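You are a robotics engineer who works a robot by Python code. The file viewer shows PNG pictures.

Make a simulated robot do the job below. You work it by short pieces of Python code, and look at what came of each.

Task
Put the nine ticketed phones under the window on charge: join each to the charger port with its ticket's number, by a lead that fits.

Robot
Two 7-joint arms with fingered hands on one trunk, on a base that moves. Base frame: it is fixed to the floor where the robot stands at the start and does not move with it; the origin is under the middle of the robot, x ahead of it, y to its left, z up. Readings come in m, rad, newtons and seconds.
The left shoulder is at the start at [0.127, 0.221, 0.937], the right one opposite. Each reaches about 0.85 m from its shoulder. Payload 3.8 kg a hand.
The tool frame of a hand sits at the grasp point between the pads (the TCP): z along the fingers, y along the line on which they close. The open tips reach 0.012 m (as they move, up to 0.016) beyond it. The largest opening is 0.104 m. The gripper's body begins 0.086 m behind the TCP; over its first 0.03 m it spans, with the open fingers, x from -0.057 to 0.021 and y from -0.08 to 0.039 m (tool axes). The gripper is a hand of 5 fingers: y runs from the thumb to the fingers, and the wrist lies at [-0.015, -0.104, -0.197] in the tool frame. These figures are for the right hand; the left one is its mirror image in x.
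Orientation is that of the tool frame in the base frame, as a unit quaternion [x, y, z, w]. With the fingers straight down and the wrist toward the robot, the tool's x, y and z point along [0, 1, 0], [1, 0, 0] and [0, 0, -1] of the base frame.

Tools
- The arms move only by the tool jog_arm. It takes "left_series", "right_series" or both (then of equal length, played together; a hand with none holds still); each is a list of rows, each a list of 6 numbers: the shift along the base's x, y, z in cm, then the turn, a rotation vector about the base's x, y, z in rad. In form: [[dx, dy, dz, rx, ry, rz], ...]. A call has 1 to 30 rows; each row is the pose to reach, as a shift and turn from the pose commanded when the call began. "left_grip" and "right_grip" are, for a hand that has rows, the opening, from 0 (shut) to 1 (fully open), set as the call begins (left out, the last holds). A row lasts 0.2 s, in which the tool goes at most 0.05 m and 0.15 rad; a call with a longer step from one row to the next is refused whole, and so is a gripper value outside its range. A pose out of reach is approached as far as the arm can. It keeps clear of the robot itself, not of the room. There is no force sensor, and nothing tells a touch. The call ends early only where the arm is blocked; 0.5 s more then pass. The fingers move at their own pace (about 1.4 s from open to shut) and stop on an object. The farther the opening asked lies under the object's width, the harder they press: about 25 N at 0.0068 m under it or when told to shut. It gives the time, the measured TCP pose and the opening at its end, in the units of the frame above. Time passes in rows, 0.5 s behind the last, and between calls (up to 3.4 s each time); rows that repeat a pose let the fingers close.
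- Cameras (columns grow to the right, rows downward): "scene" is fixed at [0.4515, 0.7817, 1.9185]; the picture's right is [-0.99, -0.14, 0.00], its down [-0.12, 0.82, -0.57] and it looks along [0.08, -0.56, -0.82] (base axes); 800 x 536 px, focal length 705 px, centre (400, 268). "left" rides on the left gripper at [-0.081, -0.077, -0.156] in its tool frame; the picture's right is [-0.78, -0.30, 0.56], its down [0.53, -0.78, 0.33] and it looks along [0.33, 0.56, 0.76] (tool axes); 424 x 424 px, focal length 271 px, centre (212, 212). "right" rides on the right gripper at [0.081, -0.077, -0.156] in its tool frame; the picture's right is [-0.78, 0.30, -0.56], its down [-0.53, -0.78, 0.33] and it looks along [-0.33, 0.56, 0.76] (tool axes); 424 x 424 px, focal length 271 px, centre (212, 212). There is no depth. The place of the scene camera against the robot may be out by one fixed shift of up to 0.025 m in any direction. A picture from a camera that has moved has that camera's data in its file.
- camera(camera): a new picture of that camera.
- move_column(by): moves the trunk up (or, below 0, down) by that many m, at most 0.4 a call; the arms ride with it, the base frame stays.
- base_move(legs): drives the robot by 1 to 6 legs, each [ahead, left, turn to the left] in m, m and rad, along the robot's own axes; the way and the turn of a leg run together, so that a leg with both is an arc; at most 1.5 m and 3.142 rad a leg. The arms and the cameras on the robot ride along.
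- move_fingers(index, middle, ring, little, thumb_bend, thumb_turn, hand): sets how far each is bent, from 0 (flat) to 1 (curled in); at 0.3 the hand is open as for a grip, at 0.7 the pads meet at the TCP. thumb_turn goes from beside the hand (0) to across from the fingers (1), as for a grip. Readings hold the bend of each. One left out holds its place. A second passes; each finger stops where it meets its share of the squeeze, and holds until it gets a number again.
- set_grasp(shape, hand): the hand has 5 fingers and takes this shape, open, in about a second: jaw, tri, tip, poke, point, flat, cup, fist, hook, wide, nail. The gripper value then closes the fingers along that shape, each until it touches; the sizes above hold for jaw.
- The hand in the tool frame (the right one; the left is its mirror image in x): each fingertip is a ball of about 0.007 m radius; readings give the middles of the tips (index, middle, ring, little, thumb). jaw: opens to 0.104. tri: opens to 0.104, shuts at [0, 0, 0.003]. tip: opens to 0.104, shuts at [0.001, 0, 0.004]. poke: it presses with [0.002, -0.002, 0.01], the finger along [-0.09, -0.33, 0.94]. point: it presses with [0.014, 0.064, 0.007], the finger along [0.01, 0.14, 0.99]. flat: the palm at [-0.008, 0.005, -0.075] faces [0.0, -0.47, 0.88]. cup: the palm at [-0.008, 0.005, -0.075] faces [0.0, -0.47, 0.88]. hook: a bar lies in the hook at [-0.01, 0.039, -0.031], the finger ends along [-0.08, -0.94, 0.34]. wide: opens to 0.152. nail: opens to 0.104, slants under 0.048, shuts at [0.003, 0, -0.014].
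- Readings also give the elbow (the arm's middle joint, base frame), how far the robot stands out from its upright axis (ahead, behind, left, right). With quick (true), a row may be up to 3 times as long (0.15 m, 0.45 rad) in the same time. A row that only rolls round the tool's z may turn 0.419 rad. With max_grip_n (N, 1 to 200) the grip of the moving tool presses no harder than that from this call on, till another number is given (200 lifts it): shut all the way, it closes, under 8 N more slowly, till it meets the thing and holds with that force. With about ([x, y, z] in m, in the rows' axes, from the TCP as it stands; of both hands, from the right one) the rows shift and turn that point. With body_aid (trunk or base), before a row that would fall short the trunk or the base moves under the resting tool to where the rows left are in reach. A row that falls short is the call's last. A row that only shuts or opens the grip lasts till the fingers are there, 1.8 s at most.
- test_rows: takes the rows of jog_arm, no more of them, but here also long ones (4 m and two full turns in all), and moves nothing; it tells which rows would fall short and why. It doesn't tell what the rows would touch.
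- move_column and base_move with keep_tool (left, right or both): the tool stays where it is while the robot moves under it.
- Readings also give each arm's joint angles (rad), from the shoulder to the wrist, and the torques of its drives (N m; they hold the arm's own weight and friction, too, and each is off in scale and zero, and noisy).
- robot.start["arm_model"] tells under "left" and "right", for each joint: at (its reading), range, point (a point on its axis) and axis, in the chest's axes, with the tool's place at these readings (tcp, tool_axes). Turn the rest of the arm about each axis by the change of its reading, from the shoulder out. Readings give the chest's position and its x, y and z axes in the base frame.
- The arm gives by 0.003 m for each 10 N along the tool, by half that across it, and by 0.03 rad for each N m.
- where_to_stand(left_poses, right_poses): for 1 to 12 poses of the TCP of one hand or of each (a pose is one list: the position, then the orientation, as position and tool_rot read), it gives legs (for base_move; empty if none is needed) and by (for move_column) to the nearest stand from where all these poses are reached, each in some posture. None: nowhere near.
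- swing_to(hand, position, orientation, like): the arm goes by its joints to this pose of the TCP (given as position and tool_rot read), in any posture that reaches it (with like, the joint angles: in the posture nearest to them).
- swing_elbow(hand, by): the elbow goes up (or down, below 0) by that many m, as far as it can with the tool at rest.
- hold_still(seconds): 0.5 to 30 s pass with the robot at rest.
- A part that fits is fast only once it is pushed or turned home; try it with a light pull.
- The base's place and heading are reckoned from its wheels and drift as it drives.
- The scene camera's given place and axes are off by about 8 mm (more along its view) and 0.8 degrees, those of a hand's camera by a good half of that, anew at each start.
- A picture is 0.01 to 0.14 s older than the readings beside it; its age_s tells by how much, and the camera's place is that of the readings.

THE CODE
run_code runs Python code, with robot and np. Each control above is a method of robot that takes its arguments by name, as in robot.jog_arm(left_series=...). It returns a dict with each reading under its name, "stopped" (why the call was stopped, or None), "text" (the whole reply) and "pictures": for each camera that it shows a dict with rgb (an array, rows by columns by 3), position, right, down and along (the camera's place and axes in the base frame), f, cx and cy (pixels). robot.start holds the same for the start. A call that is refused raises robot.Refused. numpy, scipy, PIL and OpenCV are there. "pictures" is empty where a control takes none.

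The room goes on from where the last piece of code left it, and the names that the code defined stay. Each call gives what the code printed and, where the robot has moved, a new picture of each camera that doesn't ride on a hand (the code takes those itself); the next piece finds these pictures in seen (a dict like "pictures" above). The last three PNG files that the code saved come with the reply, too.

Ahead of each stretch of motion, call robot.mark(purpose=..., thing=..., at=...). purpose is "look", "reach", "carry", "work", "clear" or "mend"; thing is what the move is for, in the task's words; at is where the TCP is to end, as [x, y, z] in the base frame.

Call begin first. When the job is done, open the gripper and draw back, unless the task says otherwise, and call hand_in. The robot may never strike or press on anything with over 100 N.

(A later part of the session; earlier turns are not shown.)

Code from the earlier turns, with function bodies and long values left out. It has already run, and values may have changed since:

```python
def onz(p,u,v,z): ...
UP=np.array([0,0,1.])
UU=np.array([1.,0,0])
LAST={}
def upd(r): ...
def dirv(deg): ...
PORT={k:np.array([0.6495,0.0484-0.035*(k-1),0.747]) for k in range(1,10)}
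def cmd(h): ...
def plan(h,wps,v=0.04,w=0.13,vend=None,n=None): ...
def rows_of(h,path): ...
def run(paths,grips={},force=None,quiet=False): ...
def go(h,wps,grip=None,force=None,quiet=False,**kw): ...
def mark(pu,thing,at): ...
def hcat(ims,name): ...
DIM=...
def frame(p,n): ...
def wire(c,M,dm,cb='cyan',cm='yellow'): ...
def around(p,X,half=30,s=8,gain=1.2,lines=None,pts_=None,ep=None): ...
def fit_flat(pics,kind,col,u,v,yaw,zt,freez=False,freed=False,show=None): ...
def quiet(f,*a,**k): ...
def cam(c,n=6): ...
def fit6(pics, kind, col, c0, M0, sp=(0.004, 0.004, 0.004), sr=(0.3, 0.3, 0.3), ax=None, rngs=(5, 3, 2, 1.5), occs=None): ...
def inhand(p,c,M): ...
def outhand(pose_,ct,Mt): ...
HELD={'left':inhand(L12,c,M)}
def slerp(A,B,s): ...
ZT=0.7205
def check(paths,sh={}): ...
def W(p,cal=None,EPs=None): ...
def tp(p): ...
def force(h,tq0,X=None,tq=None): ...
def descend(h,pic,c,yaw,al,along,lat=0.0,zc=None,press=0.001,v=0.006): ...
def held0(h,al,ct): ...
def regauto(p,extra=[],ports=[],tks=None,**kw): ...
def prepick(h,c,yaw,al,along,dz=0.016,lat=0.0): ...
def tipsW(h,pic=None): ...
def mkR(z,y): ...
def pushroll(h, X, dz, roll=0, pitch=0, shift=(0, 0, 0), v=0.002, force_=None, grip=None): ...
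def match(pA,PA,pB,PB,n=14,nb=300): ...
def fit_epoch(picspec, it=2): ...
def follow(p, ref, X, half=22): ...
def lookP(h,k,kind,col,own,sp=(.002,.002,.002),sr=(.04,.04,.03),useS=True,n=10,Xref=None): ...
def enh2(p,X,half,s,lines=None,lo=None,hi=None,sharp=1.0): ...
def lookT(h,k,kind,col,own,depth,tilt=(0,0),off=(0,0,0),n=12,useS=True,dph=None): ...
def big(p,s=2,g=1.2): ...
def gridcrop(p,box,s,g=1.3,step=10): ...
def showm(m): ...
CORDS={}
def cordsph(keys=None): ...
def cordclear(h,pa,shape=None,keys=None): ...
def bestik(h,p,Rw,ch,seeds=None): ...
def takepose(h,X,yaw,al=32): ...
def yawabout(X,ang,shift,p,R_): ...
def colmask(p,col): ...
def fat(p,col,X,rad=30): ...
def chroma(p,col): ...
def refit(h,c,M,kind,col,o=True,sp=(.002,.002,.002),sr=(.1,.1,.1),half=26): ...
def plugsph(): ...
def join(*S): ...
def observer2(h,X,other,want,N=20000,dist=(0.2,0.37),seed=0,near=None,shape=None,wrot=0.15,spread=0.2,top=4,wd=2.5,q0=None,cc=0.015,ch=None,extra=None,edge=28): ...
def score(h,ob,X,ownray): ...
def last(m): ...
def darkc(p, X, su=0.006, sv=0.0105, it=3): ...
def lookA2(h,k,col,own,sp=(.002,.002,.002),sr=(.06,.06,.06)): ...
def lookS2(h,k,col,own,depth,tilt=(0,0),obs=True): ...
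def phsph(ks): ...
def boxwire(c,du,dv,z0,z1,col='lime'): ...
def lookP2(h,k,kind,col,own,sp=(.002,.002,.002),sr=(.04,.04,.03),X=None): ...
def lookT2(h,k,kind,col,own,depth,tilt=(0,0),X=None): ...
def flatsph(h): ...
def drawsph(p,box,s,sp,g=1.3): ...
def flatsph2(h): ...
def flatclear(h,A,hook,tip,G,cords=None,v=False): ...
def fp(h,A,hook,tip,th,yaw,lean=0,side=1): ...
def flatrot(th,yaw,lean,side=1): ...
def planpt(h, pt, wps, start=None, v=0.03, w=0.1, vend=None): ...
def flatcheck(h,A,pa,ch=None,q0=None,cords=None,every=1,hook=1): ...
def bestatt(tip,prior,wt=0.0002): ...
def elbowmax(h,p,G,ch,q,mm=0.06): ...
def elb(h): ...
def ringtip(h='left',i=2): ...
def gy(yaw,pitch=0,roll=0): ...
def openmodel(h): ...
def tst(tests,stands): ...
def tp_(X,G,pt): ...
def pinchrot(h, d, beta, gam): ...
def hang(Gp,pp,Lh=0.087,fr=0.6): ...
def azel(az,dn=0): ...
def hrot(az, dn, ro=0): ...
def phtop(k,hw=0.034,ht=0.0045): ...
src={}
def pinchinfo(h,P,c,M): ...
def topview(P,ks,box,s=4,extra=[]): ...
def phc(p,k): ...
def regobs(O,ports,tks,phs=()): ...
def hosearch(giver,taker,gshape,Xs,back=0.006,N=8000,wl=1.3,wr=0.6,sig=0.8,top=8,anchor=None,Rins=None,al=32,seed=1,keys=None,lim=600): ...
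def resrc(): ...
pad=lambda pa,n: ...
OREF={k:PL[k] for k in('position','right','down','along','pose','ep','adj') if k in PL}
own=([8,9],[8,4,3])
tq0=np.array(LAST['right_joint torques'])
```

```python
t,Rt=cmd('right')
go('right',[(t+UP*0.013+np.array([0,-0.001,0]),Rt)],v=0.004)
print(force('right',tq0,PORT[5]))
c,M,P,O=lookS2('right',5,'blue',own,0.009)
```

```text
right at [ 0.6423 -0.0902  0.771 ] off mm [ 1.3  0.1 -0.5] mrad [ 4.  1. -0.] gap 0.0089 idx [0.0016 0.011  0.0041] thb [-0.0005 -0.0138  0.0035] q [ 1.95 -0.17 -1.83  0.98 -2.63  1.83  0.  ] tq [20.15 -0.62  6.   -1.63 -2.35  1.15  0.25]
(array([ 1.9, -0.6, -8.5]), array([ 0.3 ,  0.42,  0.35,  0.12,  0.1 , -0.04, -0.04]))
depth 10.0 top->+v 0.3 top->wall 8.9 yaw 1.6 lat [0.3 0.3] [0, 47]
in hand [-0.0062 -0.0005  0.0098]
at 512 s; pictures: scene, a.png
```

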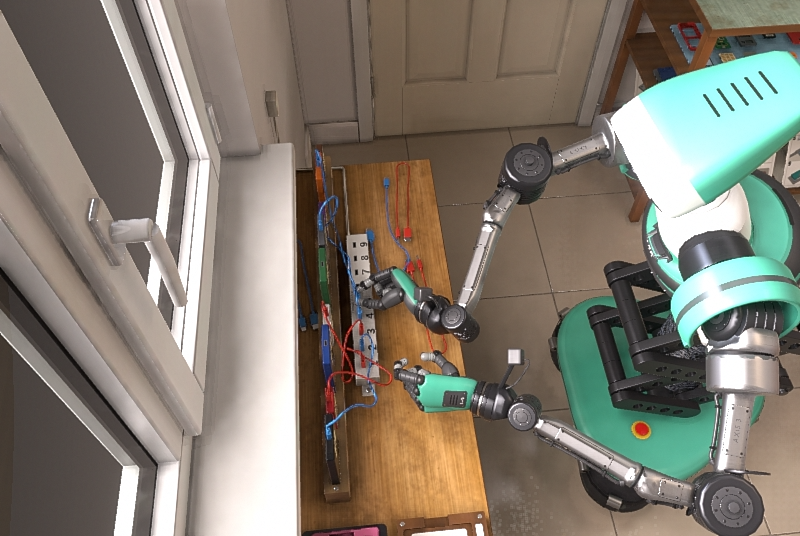

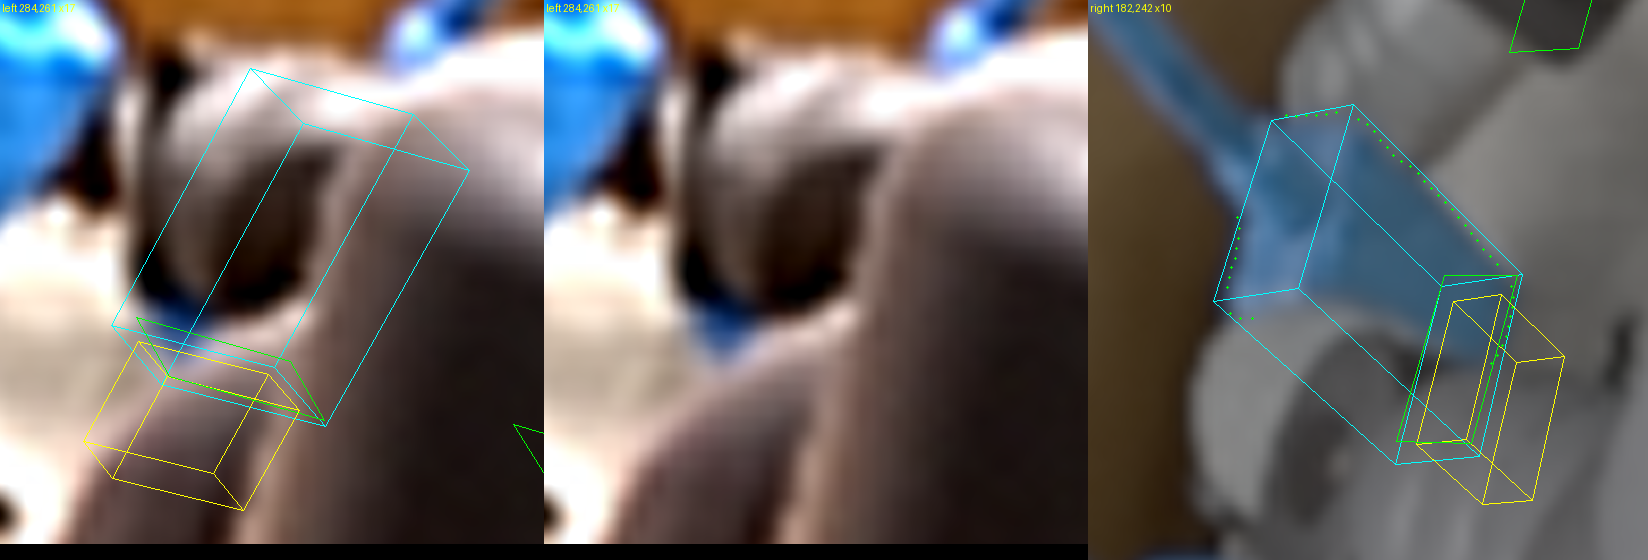

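```python
t,Rt=cmd('right');zr=Rt.apply([0,0,1]);t=t-UP*0.004
pe=t-zr*0.085+np.array([0,-0.015,0.005])
mark('clear','charger plug in port 5',pe)
paR=[(t,Rt)]*3+plan('right',[(t-zr*0.03,Rt),(pe,Rt)],v=0.025)[1:]
check({'right':paR},{'right':('tip',0.02)})
go('right',[(t,Rt)],v=0.004,quiet=True)
run({'right':paR[1:]},{'right':0.2})
PL=cam('left',12);PR=cam('right',10);PS=cam('scene',10)
for kk in OREF: PL[kk]=OREF[kk]
Mh=frame(-UP,-UU);ch_=lambda k:PORT[k]+UP*0.01125
hcat([big(PL,2,1.4),big(PR,2,1.4)],'b.png')
hcat([enh2(PL,(PORT[4]+PORT[5])/2+UP*0.01,30,14,wire(ch_(5),Mh,DIM['A'])+wire(ch_(4),Mh,DIM['A']),sharp=0.5),enh2(PL,(PORT[4]+PORT[5])/2+UP*0.01,30,14,sharp=0.5)],'a.png')
```

```text
right n 7 err 0.0000 margin 0.09 |j6| 1.77 body ((0.0059, 7, 'charger'), 0) fingers ((0.0075, 3, 'charger'), 0) q [ 2.31 -0.11 -2.06  1.43 -2.15  1.91  0.3 ]
between (0.0074, 0)
right at [ 0.5651 -0.0977  0.8123] off mm [-0.2 -0.5  2. ] mrad [ 1. -1.  0.] gap 0.0243 idx [0.0003 0.0181 0.0045] thb [ 0.0006 -0.0184  0.0028] q [ 2.17 -0.05 -1.92  1.43 -2.35  2.01  0.21] tq [13.73 -0.64  6.08 -0.9  -0.68  0.58  0.01]
at 516 s; pictures: scene, b.png, a.png
```

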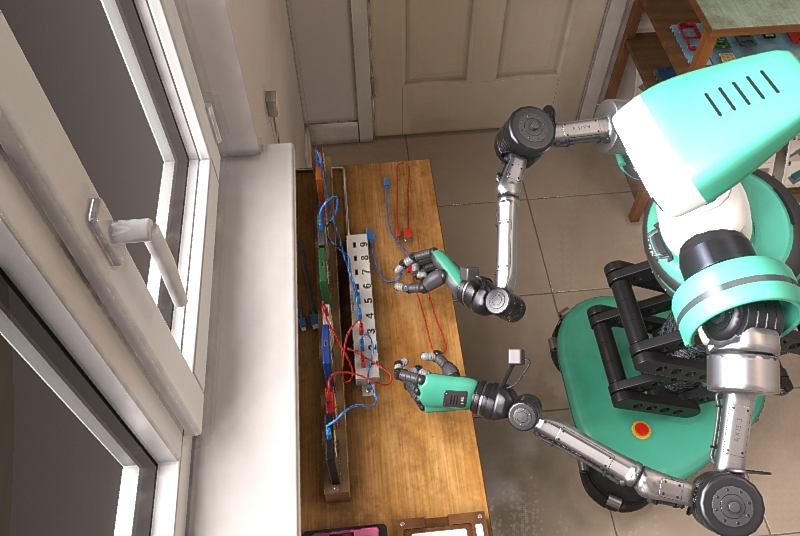

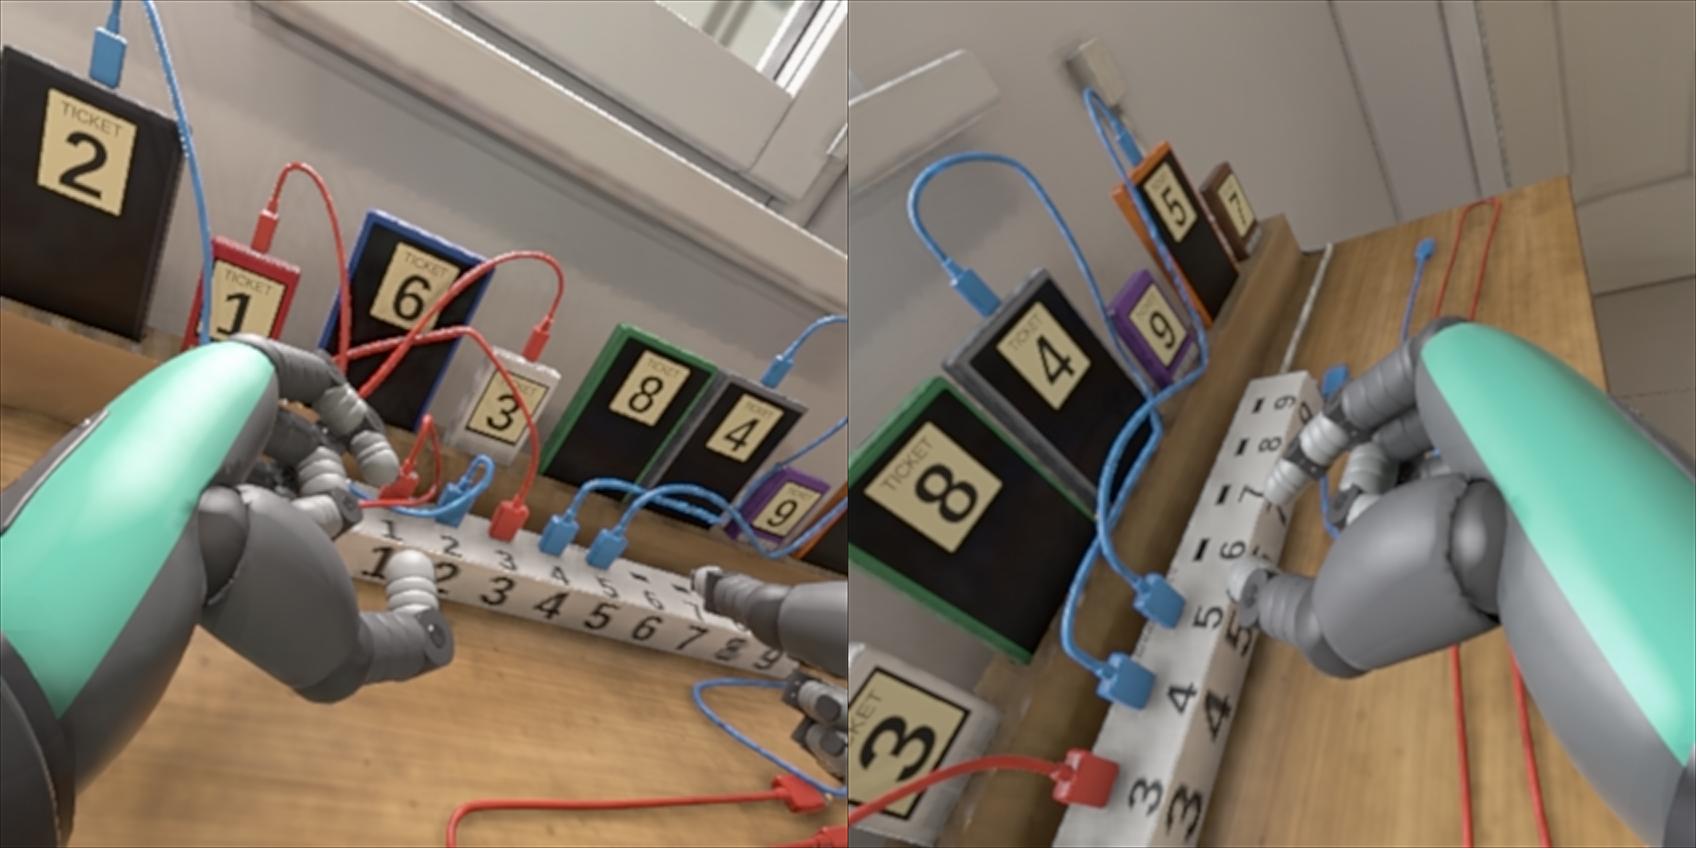

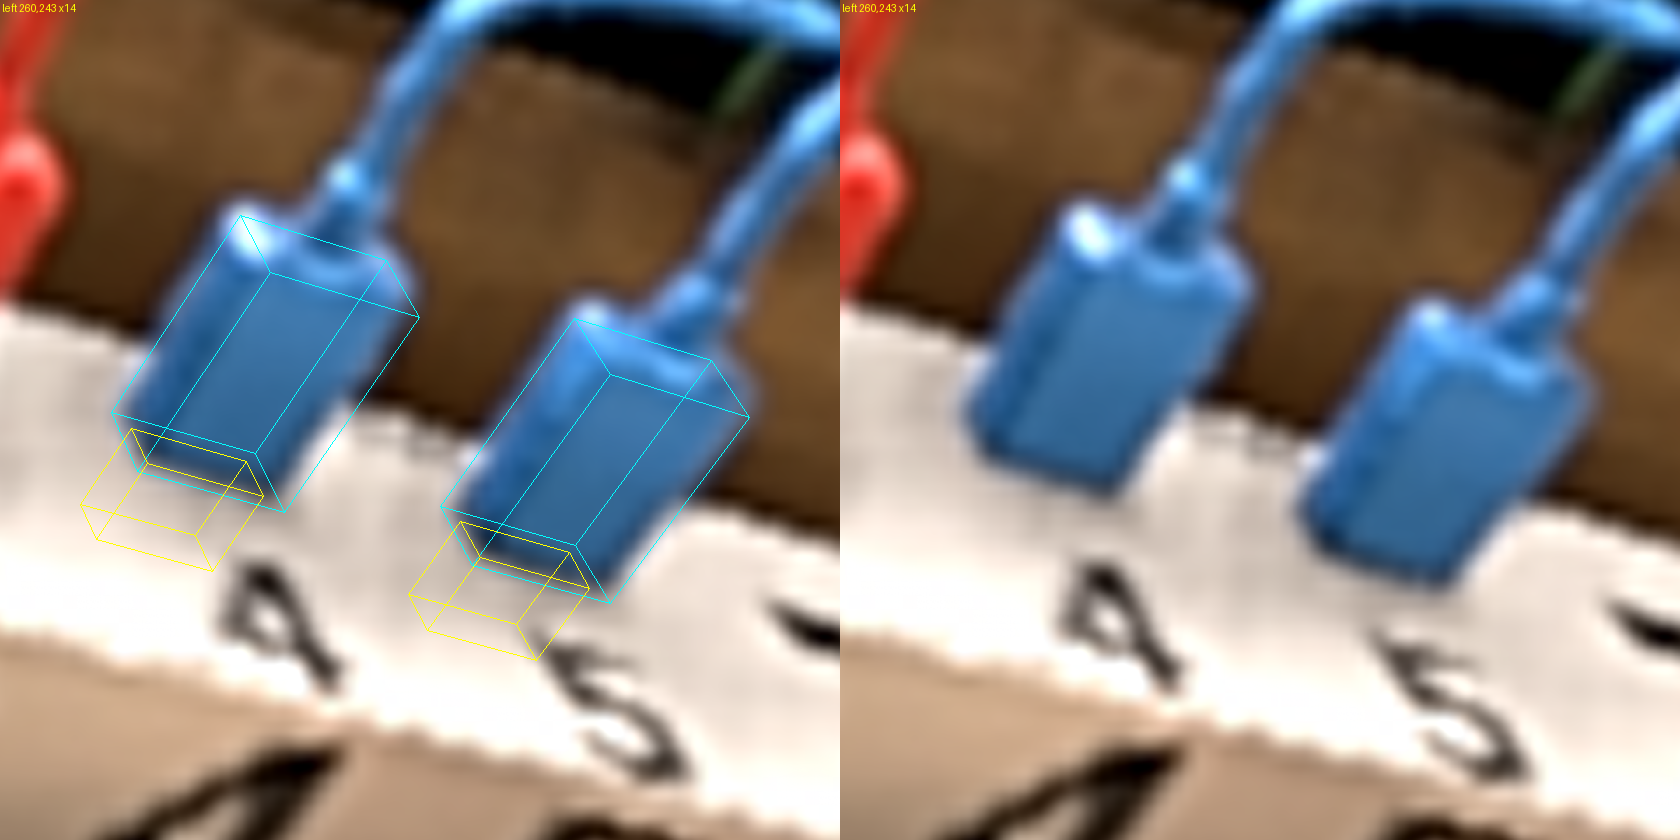

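```python
INP=[1,2,3,4,5]
r2=lambda L:[((x-848)/2,y/2) for x,y in L];l2=lambda L:[(x/2,y/2) for x,y in L]
R5=r2([(1138,580),(1110,550),(1102,510),(1108,460),(1135,420),(1170,395),(1200,372),(1203,335),(1185,285),(1160,240),(1135,190),(1110,145),(1088,100)])
L5=l2([(620,530),(640,497),(670,490),(705,497),(735,520),(760,548),(780,555),(810,535),(847,500)])
R4=r2([(1100,670),(1070,650),(1068,610),(1085,560),(1115,500),(1145,455),(1158,425),(1145,390),(1120,350),(1100,300),(1070,230),(1040,185),(1000,160)])
L4=l2([(570,515),(585,490),(610,483),(660,490),(700,510),(720,520),(735,505),(770,472),(810,445),(847,420)])
quiet(regauto,PR,ports=[6,7,8,9],tks=[8,4,9,5])
showm(match(PL,L5,PR,R5,n=10));print();showm(match(PL,L4,PR,R4,n=10))
hcat([gridcrop(PS,(305,140,425,320),6)],'a.png')
```

```text
[([0.989, -0.409, 0.592], 91, np.float64(1.2)), ([0.286, 0.242, 0.977], 274, np.float64(-0.2))]
[([0.67, -0.11, 0.791], 31, np.float64(-0.0)), ([0.726, -0.161, 0.765], 56, np.float64(0.1)), ([0.297, 0.23, 0.961], 294, np.float64(-0.0))]
[([0.643, -0.099, 0.814], 36, np.float64(-0.0)), ([0.663, -0.118, 0.806], 49, np.float64(0.1)), ([0.281, 0.252, 0.963], 294, np.float64(-0.3))]
[([0.591, -0.065, 0.839], 7, np.float64(-0.4)), ([0.679, -0.157, 0.805], 82, np.float64(0.4)), ([0.238, 0.308, 0.977], 283, np.float64(-0.1))]
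[([0.674, -0.179, 0.803], 103, np.float64(0.3)), ([0.127, 0.454, 1.024], 261, np.float64(-0.3))]
[([0.671, -0.207, 0.792], 124, np.float64(0.0)), ([-0.882, 1.773, 1.49], 224, np.float64(-2.0))]
[([0.684, -0.256, 0.778], 148, np.float64(0.2)), ([0.927, -0.594, 0.662], 183, np.float64(-0.0))]
[([0.66, -0.238, 0.803], 157, np.float64(0.1)), ([0.716, -0.319, 0.779], 173, np.float64(-0.2))]
[([0.594, -0.145, 0.846], 140, np.float64(0.1)), ([0.72, -0.33, 0.803], 192, np.float64(-0.1))]
[([0.569, -0.11, 0.868], 129, np.float64(0.2)), ([0.718, -0.329, 0.829], 210, np.float64(-0.4))]

[([0.812, -0.184, 0.688], 82, np.float64(0.1)), ([0.047, 0.41, 1.109], 218, np.float64(-0.3))]
[([0.64, -0.053, 0.803], 19, np.float64(-0.0)), ([0.677, -0.081, 0.786], 46, np.float64(0.0)), ([0.109, 0.364, 1.049], 242, np.float64(-0.1))]
[([0.604, -0.041, 0.827], 8, np.float64(-0.2)), ([0.651, -0.082, 0.808], 59, np.float64(0.2)), ([-0.107, 0.577, 1.129], 234, np.float64(-0.9))]
[([0.646, -0.103, 0.813], 87, np.float64(0.4)), ([33.855, -32.412, -12.831], 212, np.float64(-61.1))]
[([0.65, -0.135, 0.807], 118, np.float64(0.5)), ([0.837, -0.34, 0.727], 173, np.float64(-0.4))]
[([0.635, -0.139, 0.819], 132, np.float64(0.3)), ([0.685, -0.197, 0.798], 156, np.float64(-0.2))]
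[([0.591, -0.089, 0.854], 113, np.float64(0.0)), ([0.689, -0.205, 0.823], 179, np.float64(-0.4))]
[([0.565, -0.062, 0.875], 95, np.float64(0.1)), ([0.699, -0.224, 0.844], 204, np.float64(-0.1))]
[([0.528, -0.022, 0.892], 1, np.float64(-0.3)), ([0.545, -0.042, 0.89], 74, np.float64(0.1)), ([0.69, -0.224, 0.867], 224, np.float64(-0.2))]
[([0.679, -0.219, 0.888], 244, np.float64(-0.4))]
at 516 s; pictures: a.png
```

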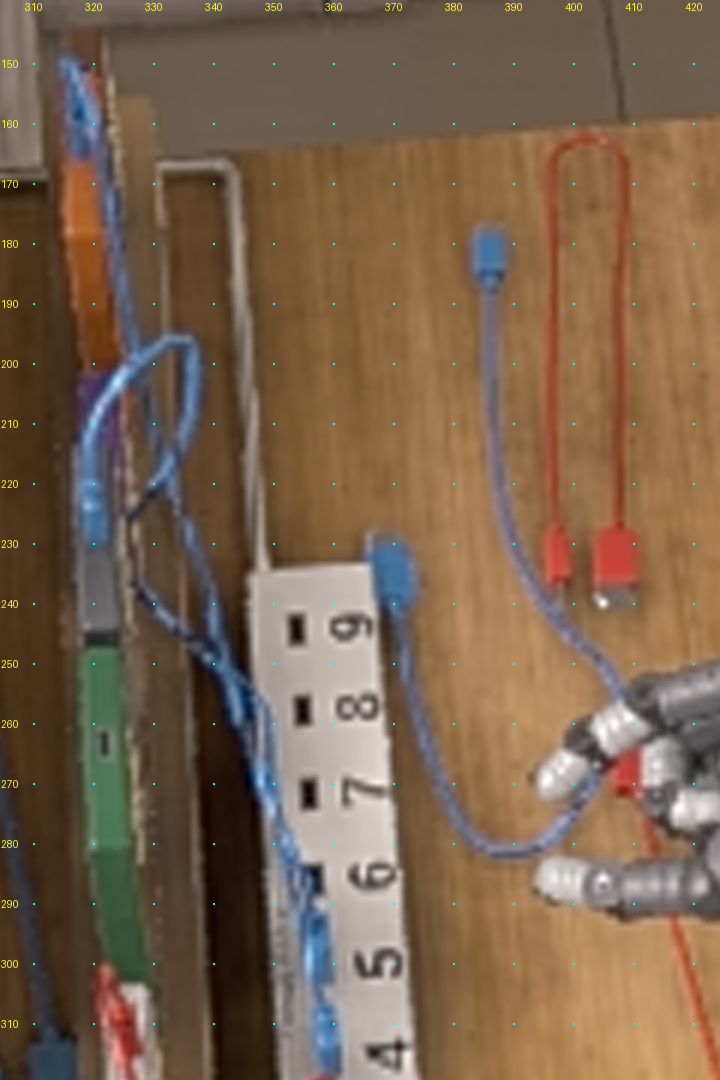

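```python
S5=[(357.5,296),(356.5,286),(353,278),(349.5,267),(348,257),(343,250),(339.5,241),(335,228),(331,212),(327,197),(324,180),(321,162),(316,149)]
S4=[(359,309),(358,300),(355,289),(351,278),(346,263),(342,253),(335,245),(327,237),(326,226),(331,220),(336,210),(337,199),(333,196)]
showm([r[:2] for r in match(PR,R5,PS,S5,n=12)]);print();showm([r[:2] for r in match(PR,R4,PS,S4,n=12)])
c,yaw,ims=fit_flat([PR,PS],'C','blue',0.563,-0.425,180,ZT);hcat(ims,'a.png')
```

```text
[([0.647, -0.092, 0.78], 7, np.float64(0.2))]
[([0.649, -0.097, 0.805], 25, np.float64(0.0))]
[([0.656, -0.117, 0.814], 48, np.float64(0.4))]
[([0.659, -0.142, 0.819], 71, np.float64(0.3))]
[([0.669, -0.182, 0.803], 97, np.float64(0.5))]
[([0.679, -0.236, 0.778], 124, np.float64(0.3))]
[([0.687, -0.277, 0.787], 161, np.float64(0.0))]
[([0.692, -0.293, 0.817], 191, np.float64(0.2))]
[([0.694, -0.299, 0.848], 215, np.float64(0.5))]
[([0.696, -0.306, 0.877], 239, np.float64(0.3))]
[([0.696, -0.309, 0.904], 260, np.float64(0.0))]
[([0.699, -0.318, 0.929], 284, np.float64(0.4))]

[([0.646, -0.054, 0.78], 0, np.float64(-0.6))]
[([0.646, -0.059, 0.802], 19, np.float64(0.1))]
[([0.65, -0.077, 0.808], 43, np.float64(0.5))]
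[([0.655, -0.102, 0.806], 68, np.float64(0.4))]
[([0.661, -0.132, 0.801], 95, np.float64(0.4))]
[([0.668, -0.17, 0.793], 128, np.float64(0.2))]
[([0.694, -0.208, 0.8], 178, np.float64(0.4))]
[([0.699, -0.218, 0.829], 211, np.float64(0.4))]
[([0.684, -0.215, 0.863], 240, np.float64(0.8))]
[([0.674, -0.214, 0.89], 264, np.float64(0.4))]
[([0.671, -0.214, 0.913], 282, np.float64(0.4))]
[([0.67, -0.201, 0.932], 287, np.float64(0.4))]
C blue c [ 0.5648 -0.4239  0.7235] yaw 182.7 zt 0.7205 dims [0.02   0.0115 0.006 ] n [23, 18] med 0.16
at 516 s; pictures: a.png
```

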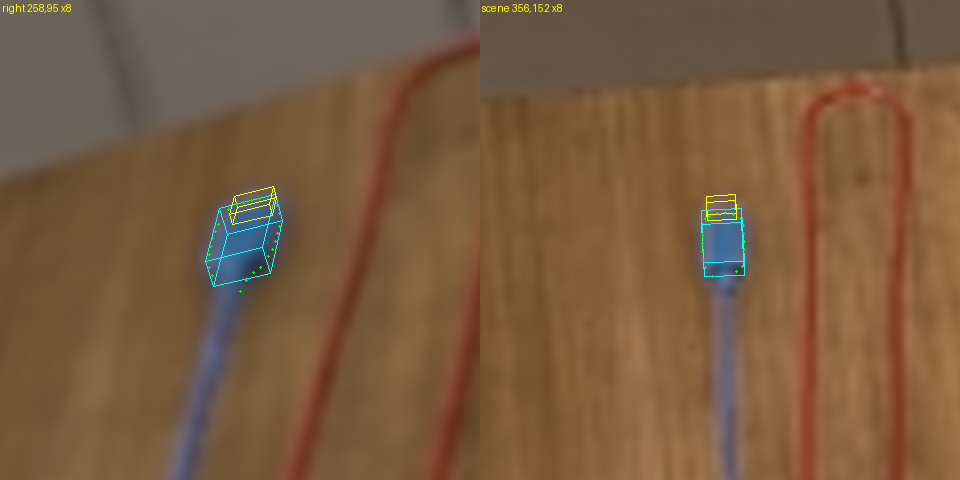

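```python
CORDS[5]=np.array([[0.647,-0.092,0.775],[0.649,-0.097,0.805],[0.656,-0.117,0.814],[0.659,-0.142,0.817],[0.669,-0.182,0.803],[0.679,-0.236,0.78],[0.687,-0.277,0.787],[0.692,-0.293,0.817],[0.694,-0.299,0.848],[0.696,-0.306,0.877],[0.696,-0.309,0.904],[0.699,-0.318,0.931],[0.704,-0.333,0.931],[0.706,-0.338,0.905]])
CORDS[4]=np.array([[0.647,-0.057,0.775],[0.646,-0.06,0.802],[0.65,-0.077,0.809],[0.655,-0.102,0.806],[0.661,-0.132,0.801],[0.668,-0.17,0.793],[0.694,-0.208,0.8],[0.697,-0.218,0.829],[0.684,-0.215,0.863],[0.674,-0.214,0.89],[0.671,-0.214,0.913],[0.675,-0.202,0.938],[0.691,-0.187,0.946],[0.701,-0.175,0.932],[0.705,-0.174,0.905]])
cT,yT=c.copy(),yaw
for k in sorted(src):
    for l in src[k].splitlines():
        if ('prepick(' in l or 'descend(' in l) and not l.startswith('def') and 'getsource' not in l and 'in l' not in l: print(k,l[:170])
```

```text
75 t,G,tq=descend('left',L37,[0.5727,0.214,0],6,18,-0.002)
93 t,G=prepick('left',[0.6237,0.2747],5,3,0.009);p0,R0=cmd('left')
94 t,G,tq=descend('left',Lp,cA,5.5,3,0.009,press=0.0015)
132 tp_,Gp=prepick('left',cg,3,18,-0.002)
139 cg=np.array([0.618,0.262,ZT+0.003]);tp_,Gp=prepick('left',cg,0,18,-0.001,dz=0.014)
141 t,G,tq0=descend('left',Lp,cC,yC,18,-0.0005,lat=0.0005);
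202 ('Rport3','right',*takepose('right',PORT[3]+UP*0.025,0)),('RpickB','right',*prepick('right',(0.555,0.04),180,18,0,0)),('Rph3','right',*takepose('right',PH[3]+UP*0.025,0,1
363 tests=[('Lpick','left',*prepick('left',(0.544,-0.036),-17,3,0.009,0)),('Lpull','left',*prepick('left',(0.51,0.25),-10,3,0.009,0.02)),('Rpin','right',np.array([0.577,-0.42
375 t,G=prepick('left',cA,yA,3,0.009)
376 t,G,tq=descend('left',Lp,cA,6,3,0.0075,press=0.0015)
at 516 s; pictures: none, as the robot has not moved
```

```python
for k in range(146,182):
    L=[l[:150] for l in src.get(k,'').splitlines() if any(w in l for w in('mark(','set_grasp','pushroll(','force=','take_pose('))and not l.startswith(('def','    '))]
    if L: print(k,' || '.join(L))
```

```text
146 mark('carry','blue lead, phone plug to phone 2',th) || run({'left':paL[:2]},{'left':0},force=10,quiet=True)
151 mark('mend','blue lead, phone plug: hand it to the right hand for a firm upright hold',pl)
155 mark('reach','blue lead, phone plug',t)
156 t,RR=take_pose('right',Rp,c,M,19,0.0058)
157 go('right',[(t,RR)],grip=0,force=12,n=1);brief('left')
162 mark('clear','blue lead, phone plug',po)
163 mark('mend','blue lead, phone plug: ease the pinch so that it straightens',cmd('right')[0]) || run({'right':[cmd('right')]*2},{'right':0},force=7)
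165 mark('carry','blue lead, phone plug to phone 2',th+UP*0.008)
168 mark('carry','blue lead, phone plug to phone 2',th)
171 mark('work','blue lead, phone plug into phone 2',t-UP*0.009)
173 pushroll('right',PH[2],0.005,shift=(0.0,0,0),v=0.0017)
176 pushroll('right',PH[2],0.0052,shift=(0.0,-0.0002,0),v=0.0017)
179 pushroll('right',PH[2],0.0045,2.0,-1.0,shift=(-0.0003,0,0),v=0.0017,force_=10,grip=0)
180 pushroll('right',PH[2],0.0015,5.0,-1.0,shift=(-0.0017,0.0008,0),v=0.0015)
at 516 s; pictures: none, as the robot has not moved
```

```python
t,Rt=cmd('right');tp_,Gp=prepick('right',cT,yT,3,0.006,dz=0.016,lat=0.0015)
paR=plan('right',[((0.555,-0.22,0.83),slerp(Rt,Gp,0.45)),(tp_+np.array([-0.003,0.03,0.04]),slerp(Rt,Gp,0.95)),(tp_,Gp)],vend=0.012)
check({'right':paR},{'right':('nail',0.022)});cordclear('right',paR,('nail',0.022))
check({'right':[(t,Rt)]},{'right':('nail',0.104)});cordclear('right',[(t,Rt)],('nail',0.104))
print(robot.test_rows(right_series=rows_of('right',paR))['text'][:200])
```

```text
right n 17 err 0.0000 margin 0.06 |j6| 1.03 body ((0.0232, 6, 'table'), 16) fingers ((0.0165, 3, 'table'), 16) q [ 2.08  1.15 -1.69  1.71 -1.99  1.03 -2.43]
between (0.0604, 0)
cords right (0.0881, 0, 3, [0.647, -0.065, 0.806])
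right n 1 err 0.0000 margin 0.04 |j6| 1.97 body ((0.0582, 8, 'table'), 0) fingers ((0.0647, 3, 'charger'), 0) q [ 2.23 -0.08 -1.99  1.42 -2.26  1.97  0.26]
between (0.0476, 0)
cords right (0.0672, 0, 3, [0.646, -0.059, 0.798])
every row is in reach
right fingertips at the last pose, as now bent (base frame): [[0.672, -0.288, 0.726], [0.652, -0.298, 0.778], [0.652, -0.314, 0.788], [0.652, -0.325, 0.794], [0.636, -0.295, 0.72
at 516 s; pictures: scene
```

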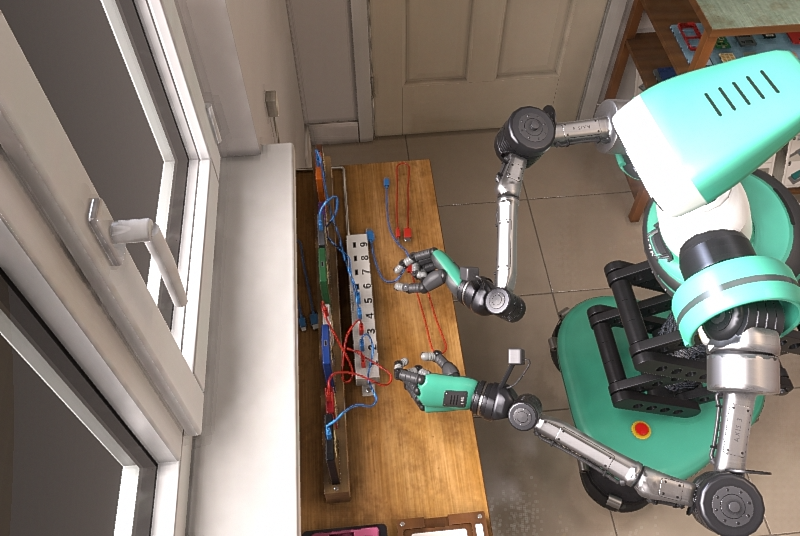

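```python
mark('reach','phone plug of the lead for phone 6',tp_-UP*0.016)
upd(robot.set_grasp(shape='nail',hand='right'))
run({'right':paR},{'right':0.2})
Rp=cam('right',10)
cC,yC,ims=fit_flat([Rp],'C','blue',cT[0],cT[1],yT,ZT);i_,t_=tipsW('right',Rp);print(i_,t_)
hcat([around(Rp,cC,45,10,1.4,wire(cC,frame(dirv(yC),UP),DIM['C']))],'a.png')
```

```text
right at [ 0.5663 -0.4345  0.7304] off mm [-0.5 -0.8  0.2] mrad [1. 2. 2.] gap 0.0213 idx [ 0.0018  0.0176 -0.0148] thb [ 0.0011 -0.0181 -0.0152] q [ 2.44  1.1  -2.14  1.71 -1.88  0.89 -2.37] tq [12.48 -4.93  8.27 -0.14 -0.35 -0.37  0.06]
C blue c [ 0.5642 -0.4233  0.7235] yaw 185.0 zt 0.7205 dims [0.02   0.0115 0.006 ] n [71] med 0.07
[ 0.5843 -0.4333  0.7431] [ 0.5486 -0.4324  0.7436]
at 521 s; pictures: scene, a.png
```

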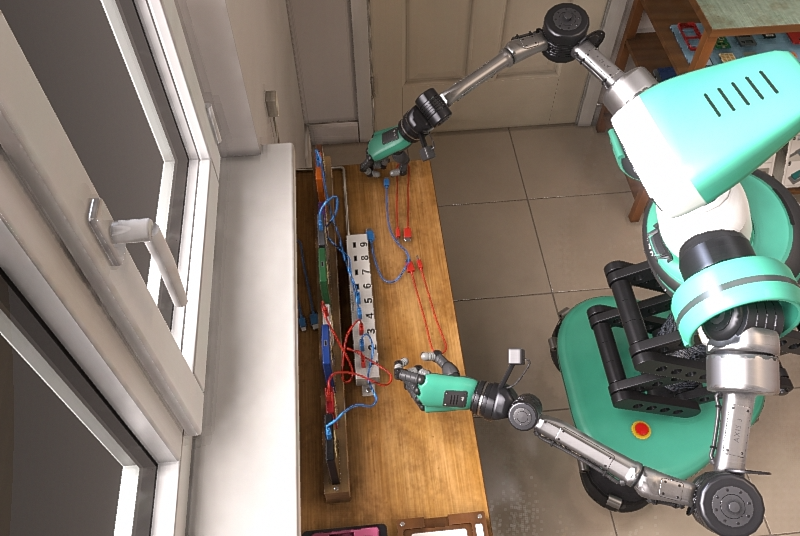

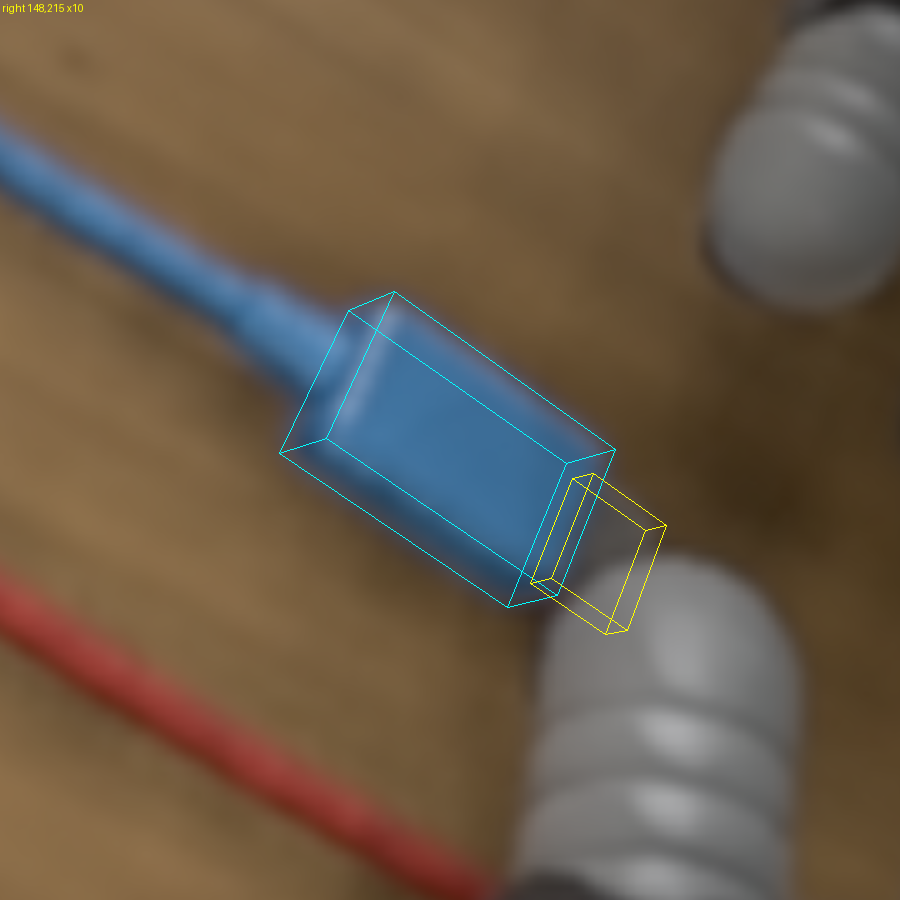

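```python
print(onz(W(Rp),148+42,215+87.5,ZT+0.0013),onz(W(Rp),148+10,215+66,ZT+0.0013))
t,G,tq=descend('right',Rp,cC,yC,3,0.0048,lat=0.0012,press=0.0015)
Rq=cam('right',8);c2,y2,_=fit_flat([Rq],'C','blue',cC[0],cC[1],yC,ZT);Mf=frame(dirv(y2),UP);i_,t_=tipsW('right',Rq);print('tips on plug',np.round(1e3*Mf.T@(i_-c2),1),np.round(1e3*Mf.T@(t_-c2),1))
hcat([around(Rq,c2,45,10,1.4,wire(c2,Mf,DIM['C']))],'a.png')
```

```text
[ 0.5383 -0.4322  0.7218] [ 0.5415 -0.4063  0.7218]
right at [ 0.5666 -0.4308  0.7131] off mm [ 0.7 -0.3  0.4] mrad [-0. -0. -0.] gap 0.0212 idx [ 0.0018  0.0176 -0.0148] thb [ 0.0011 -0.0181 -0.0152] q [ 2.41  1.08 -2.15  1.72 -1.94  0.89 -2.28] tq [11.41 -3.95  7.42 -0.01 -0.2  -0.18  0.02]
force [0.8 0.5 1.4]
C blue c [ 0.564  -0.4221  0.7235] yaw 184.5 zt 0.7205 dims [0.02   0.0115 0.006 ] n [69] med 0.09
tips on plug [ 5.8 20.5  3.6] [  6.1 -15.2   4.1]
at 522 s; pictures: scene, a.png
```

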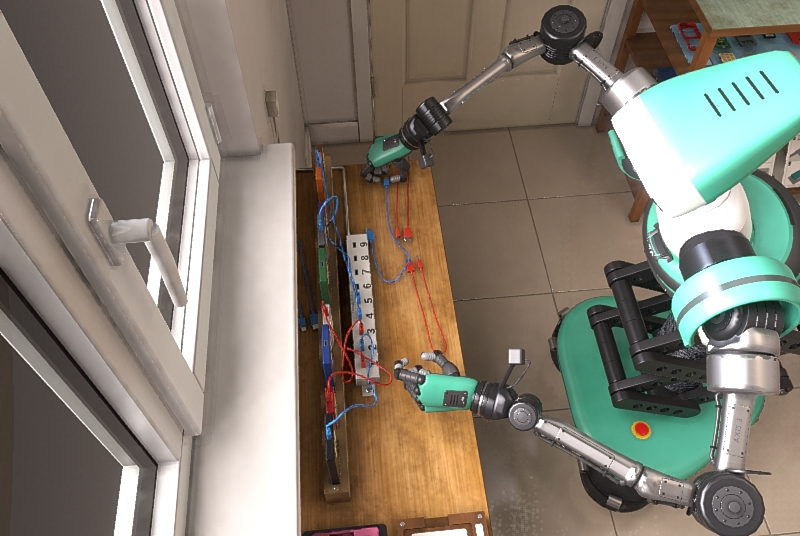

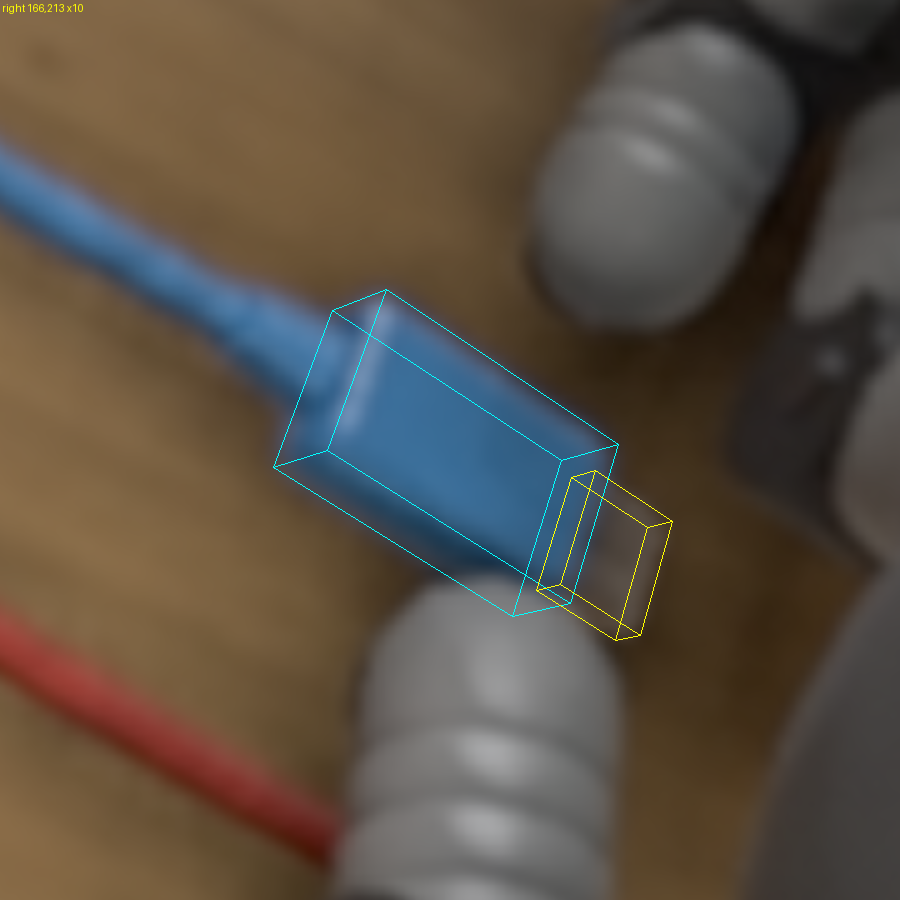

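```python
t=t+np.array([-0.002,0,-0.0006])
run({'right':[(t,G)]*5},{'right':0.0},force=5)
mark('carry','phone plug of the lead for phone 6, up to the left hand',[0.55,-0.12,1.15])
run({'right':[(t+UP*0.008*(i+1),G) for i in range(4)]})
Rp=cam('right',10)
c,M,E,x=fit6([Rp],'C','blue',*outhand(tp(Rp),*held0('right',3,(-0.008,-0.0005,-0.0112))),sp=(.004,.0007,.003),sr=(.08,.2,.06));pinchinfo('right',Rp,c,M)
hcat([around(Rp,c,45,10,1.4,wire(c,M,DIM['C']),None,E[0])],'a.png')
```

```text
right at [ 0.5635 -0.4314  0.7135] off mm [-0.4 -0.9  1.4] mrad [-0. -0. -0.] gap 0.008 idx [ 0.0029  0.0104 -0.0143] thb [ 0.0022 -0.013  -0.0162] q [ 2.41  1.09 -2.15  1.73 -1.95  0.89 -2.27] tq [10.57 -4.06  6.97 -0.09 -0.14 -0.02 -0.03]
right at [ 0.5623 -0.4317  0.7451] off mm [-1.7 -1.2  1. ] mrad [ 1.  1. -0.] gap 0.0079 idx [ 0.0029  0.0104 -0.0143] thb [ 0.0022 -0.013  -0.0162] q [ 2.45  1.1  -2.13  1.72 -1.89  0.94 -2.32] tq [12.35 -4.64  8.57 -0.18 -0.4  -0.28  0.04]
c [ 0.563  -0.4231  0.7524] axis [-0.1064 -0.9901  0.0913] in hand [ 0.0078 -0.0008 -0.0092] alpha -2.3 pinch (along,width,thick) [ 5.5 -0.4  5.8] y [-0.019  1.    -0.008]
at 525 s; pictures: scene, a.png
```

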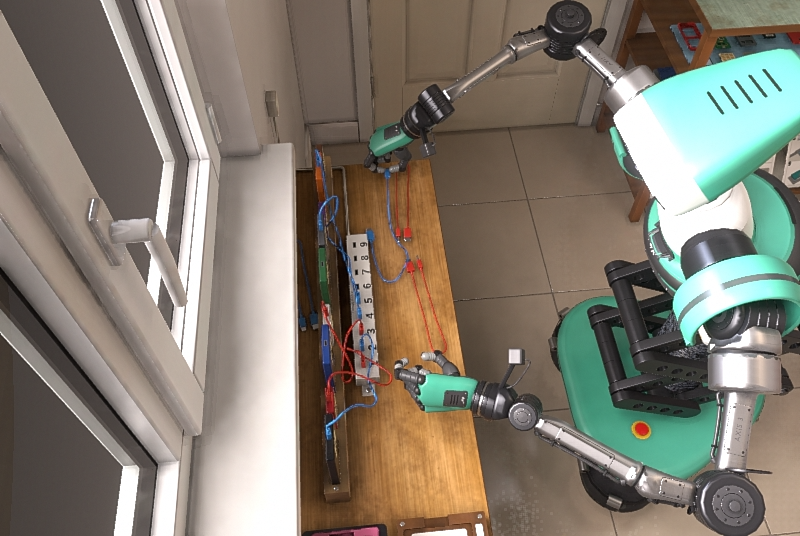

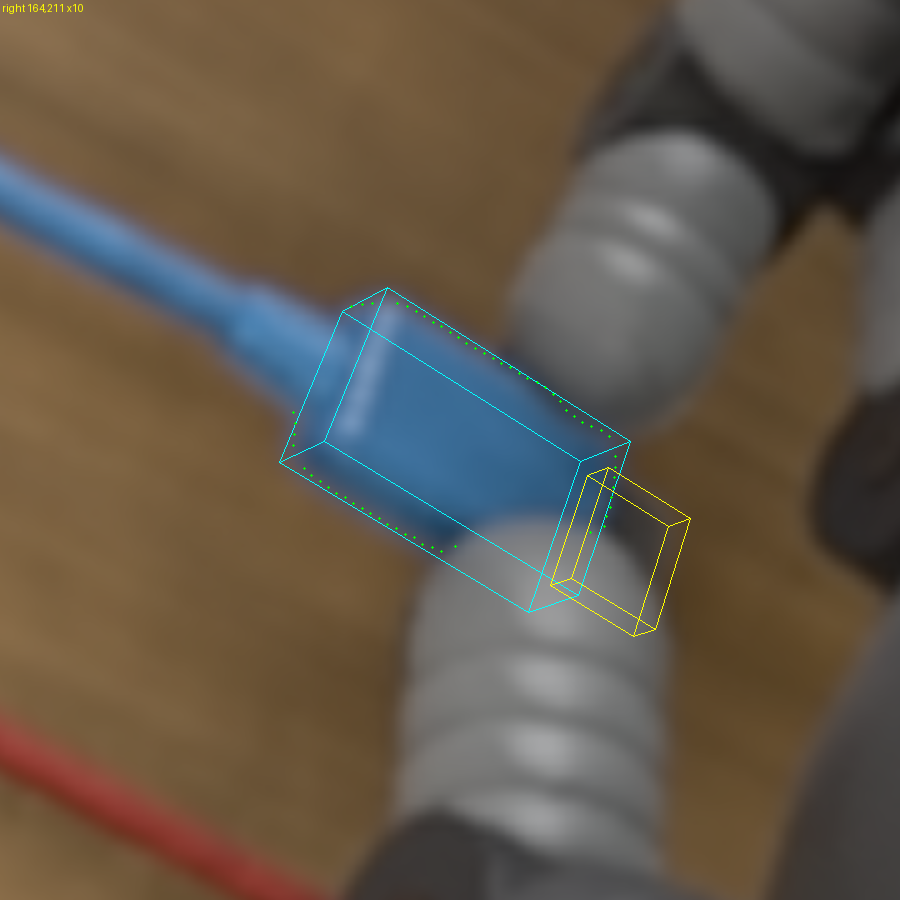

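```python
HELD['right']=inhand(Rp,c,M);t,Rt=cmd('right')
Gm=mkR([0.15,0.62,-0.77],[0.97,0.0,0.2]);pm=np.array([0.56,-0.23,0.99])
paR=plan('right',[((0.563,-0.40,0.83),slerp(Rt,Gm,0.2)),((0.562,-0.32,0.925),slerp(Rt,Gm,0.6)),(pm,Gm)],v=0.028,vend=0.02)
check({'right':paR});print(robot.test_rows(right_series=rows_of('right',paR))['text'][:60])
run({'right':paR},{'right':0},force=8)
Rp=cam('right',10);PS=cam('scene',10)
hcat([big(Rp,2,1.4),gridcrop(PS,(320,110,460,330),4)],'a.png')
```

```text
right n 13 err 0.0000 margin 0.57 |j6| 0.96 body ((0.0504, 6, 'table'), 0) fingers ((0.0438, 3, 'table'), 0) q [ 2.13  1.   -1.23  1.74 -1.59  0.96 -2.18]
between (0.3518, 12)
every row is in reach
right fingertips at the last pose, as 
right at [ 0.5607 -0.2318  0.9894] off mm [ 0.7 -1.8 -0.6] mrad [-2.  3.  7.] gap 0.0063 idx [ 0.0029  0.0088 -0.0129] thb [ 0.0027 -0.0126 -0.0153] q [ 2.6   1.01 -1.8   1.73 -1.35  0.75 -2.22] tq [11.75 -4.21  8.31 -1.12 -0.03 -0.96 -0.01]
at 529 s; pictures: scene, a.png
```

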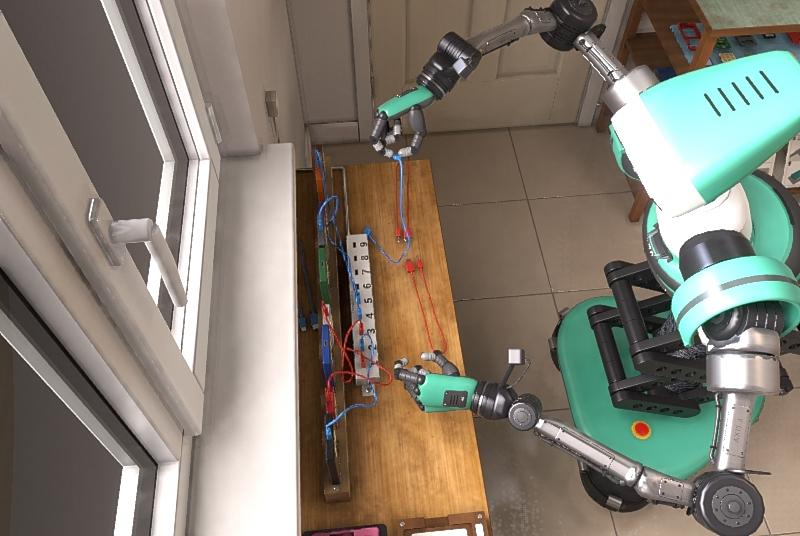

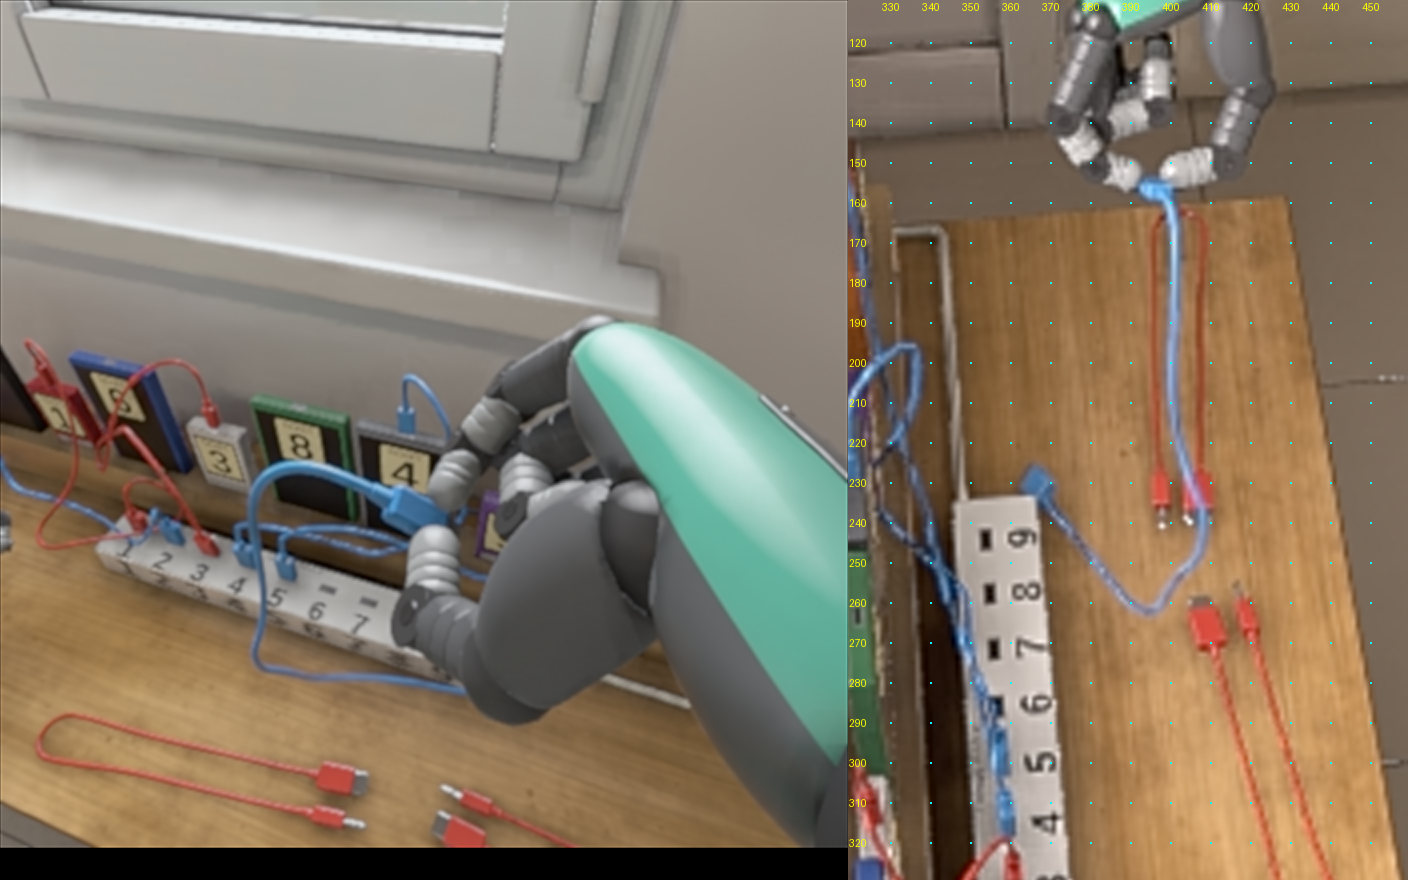

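```python
c,M,E,x=fit6([Rp,PS],'C','blue',*outhand(tp(Rp),*HELD['right']),sp=(.003,.001,.003),sr=(.08,.25,.06));pinchinfo('right',Rp,c,M)
hcat([around(Rp,c,40,9,1.4,wire(c,M,DIM['C']),None,E[0]),around(PS,c,15,24,1.4,wire(c,M,DIM['C']))],'a.png')
ct,Mt=inhand(Rp,c,M);print(ct,Mt)
```

```text
c [ 0.5561 -0.2302  1.0014] axis [ 0.0821 -0.819  -0.5679] in hand [ 0.0091 -0.0025 -0.0102] alpha -3.3 pinch (along,width,thick) [6.4 0.7 3.6] y [-0.038  0.999  0.021]
[ 0.0091 -0.0025 -0.0102] [[-0.9976 -0.0395  0.0563]
 [-0.0384  0.999   0.0214]
 [-0.0571  0.0192 -0.9982]]
at 529 s; pictures: a.png
```

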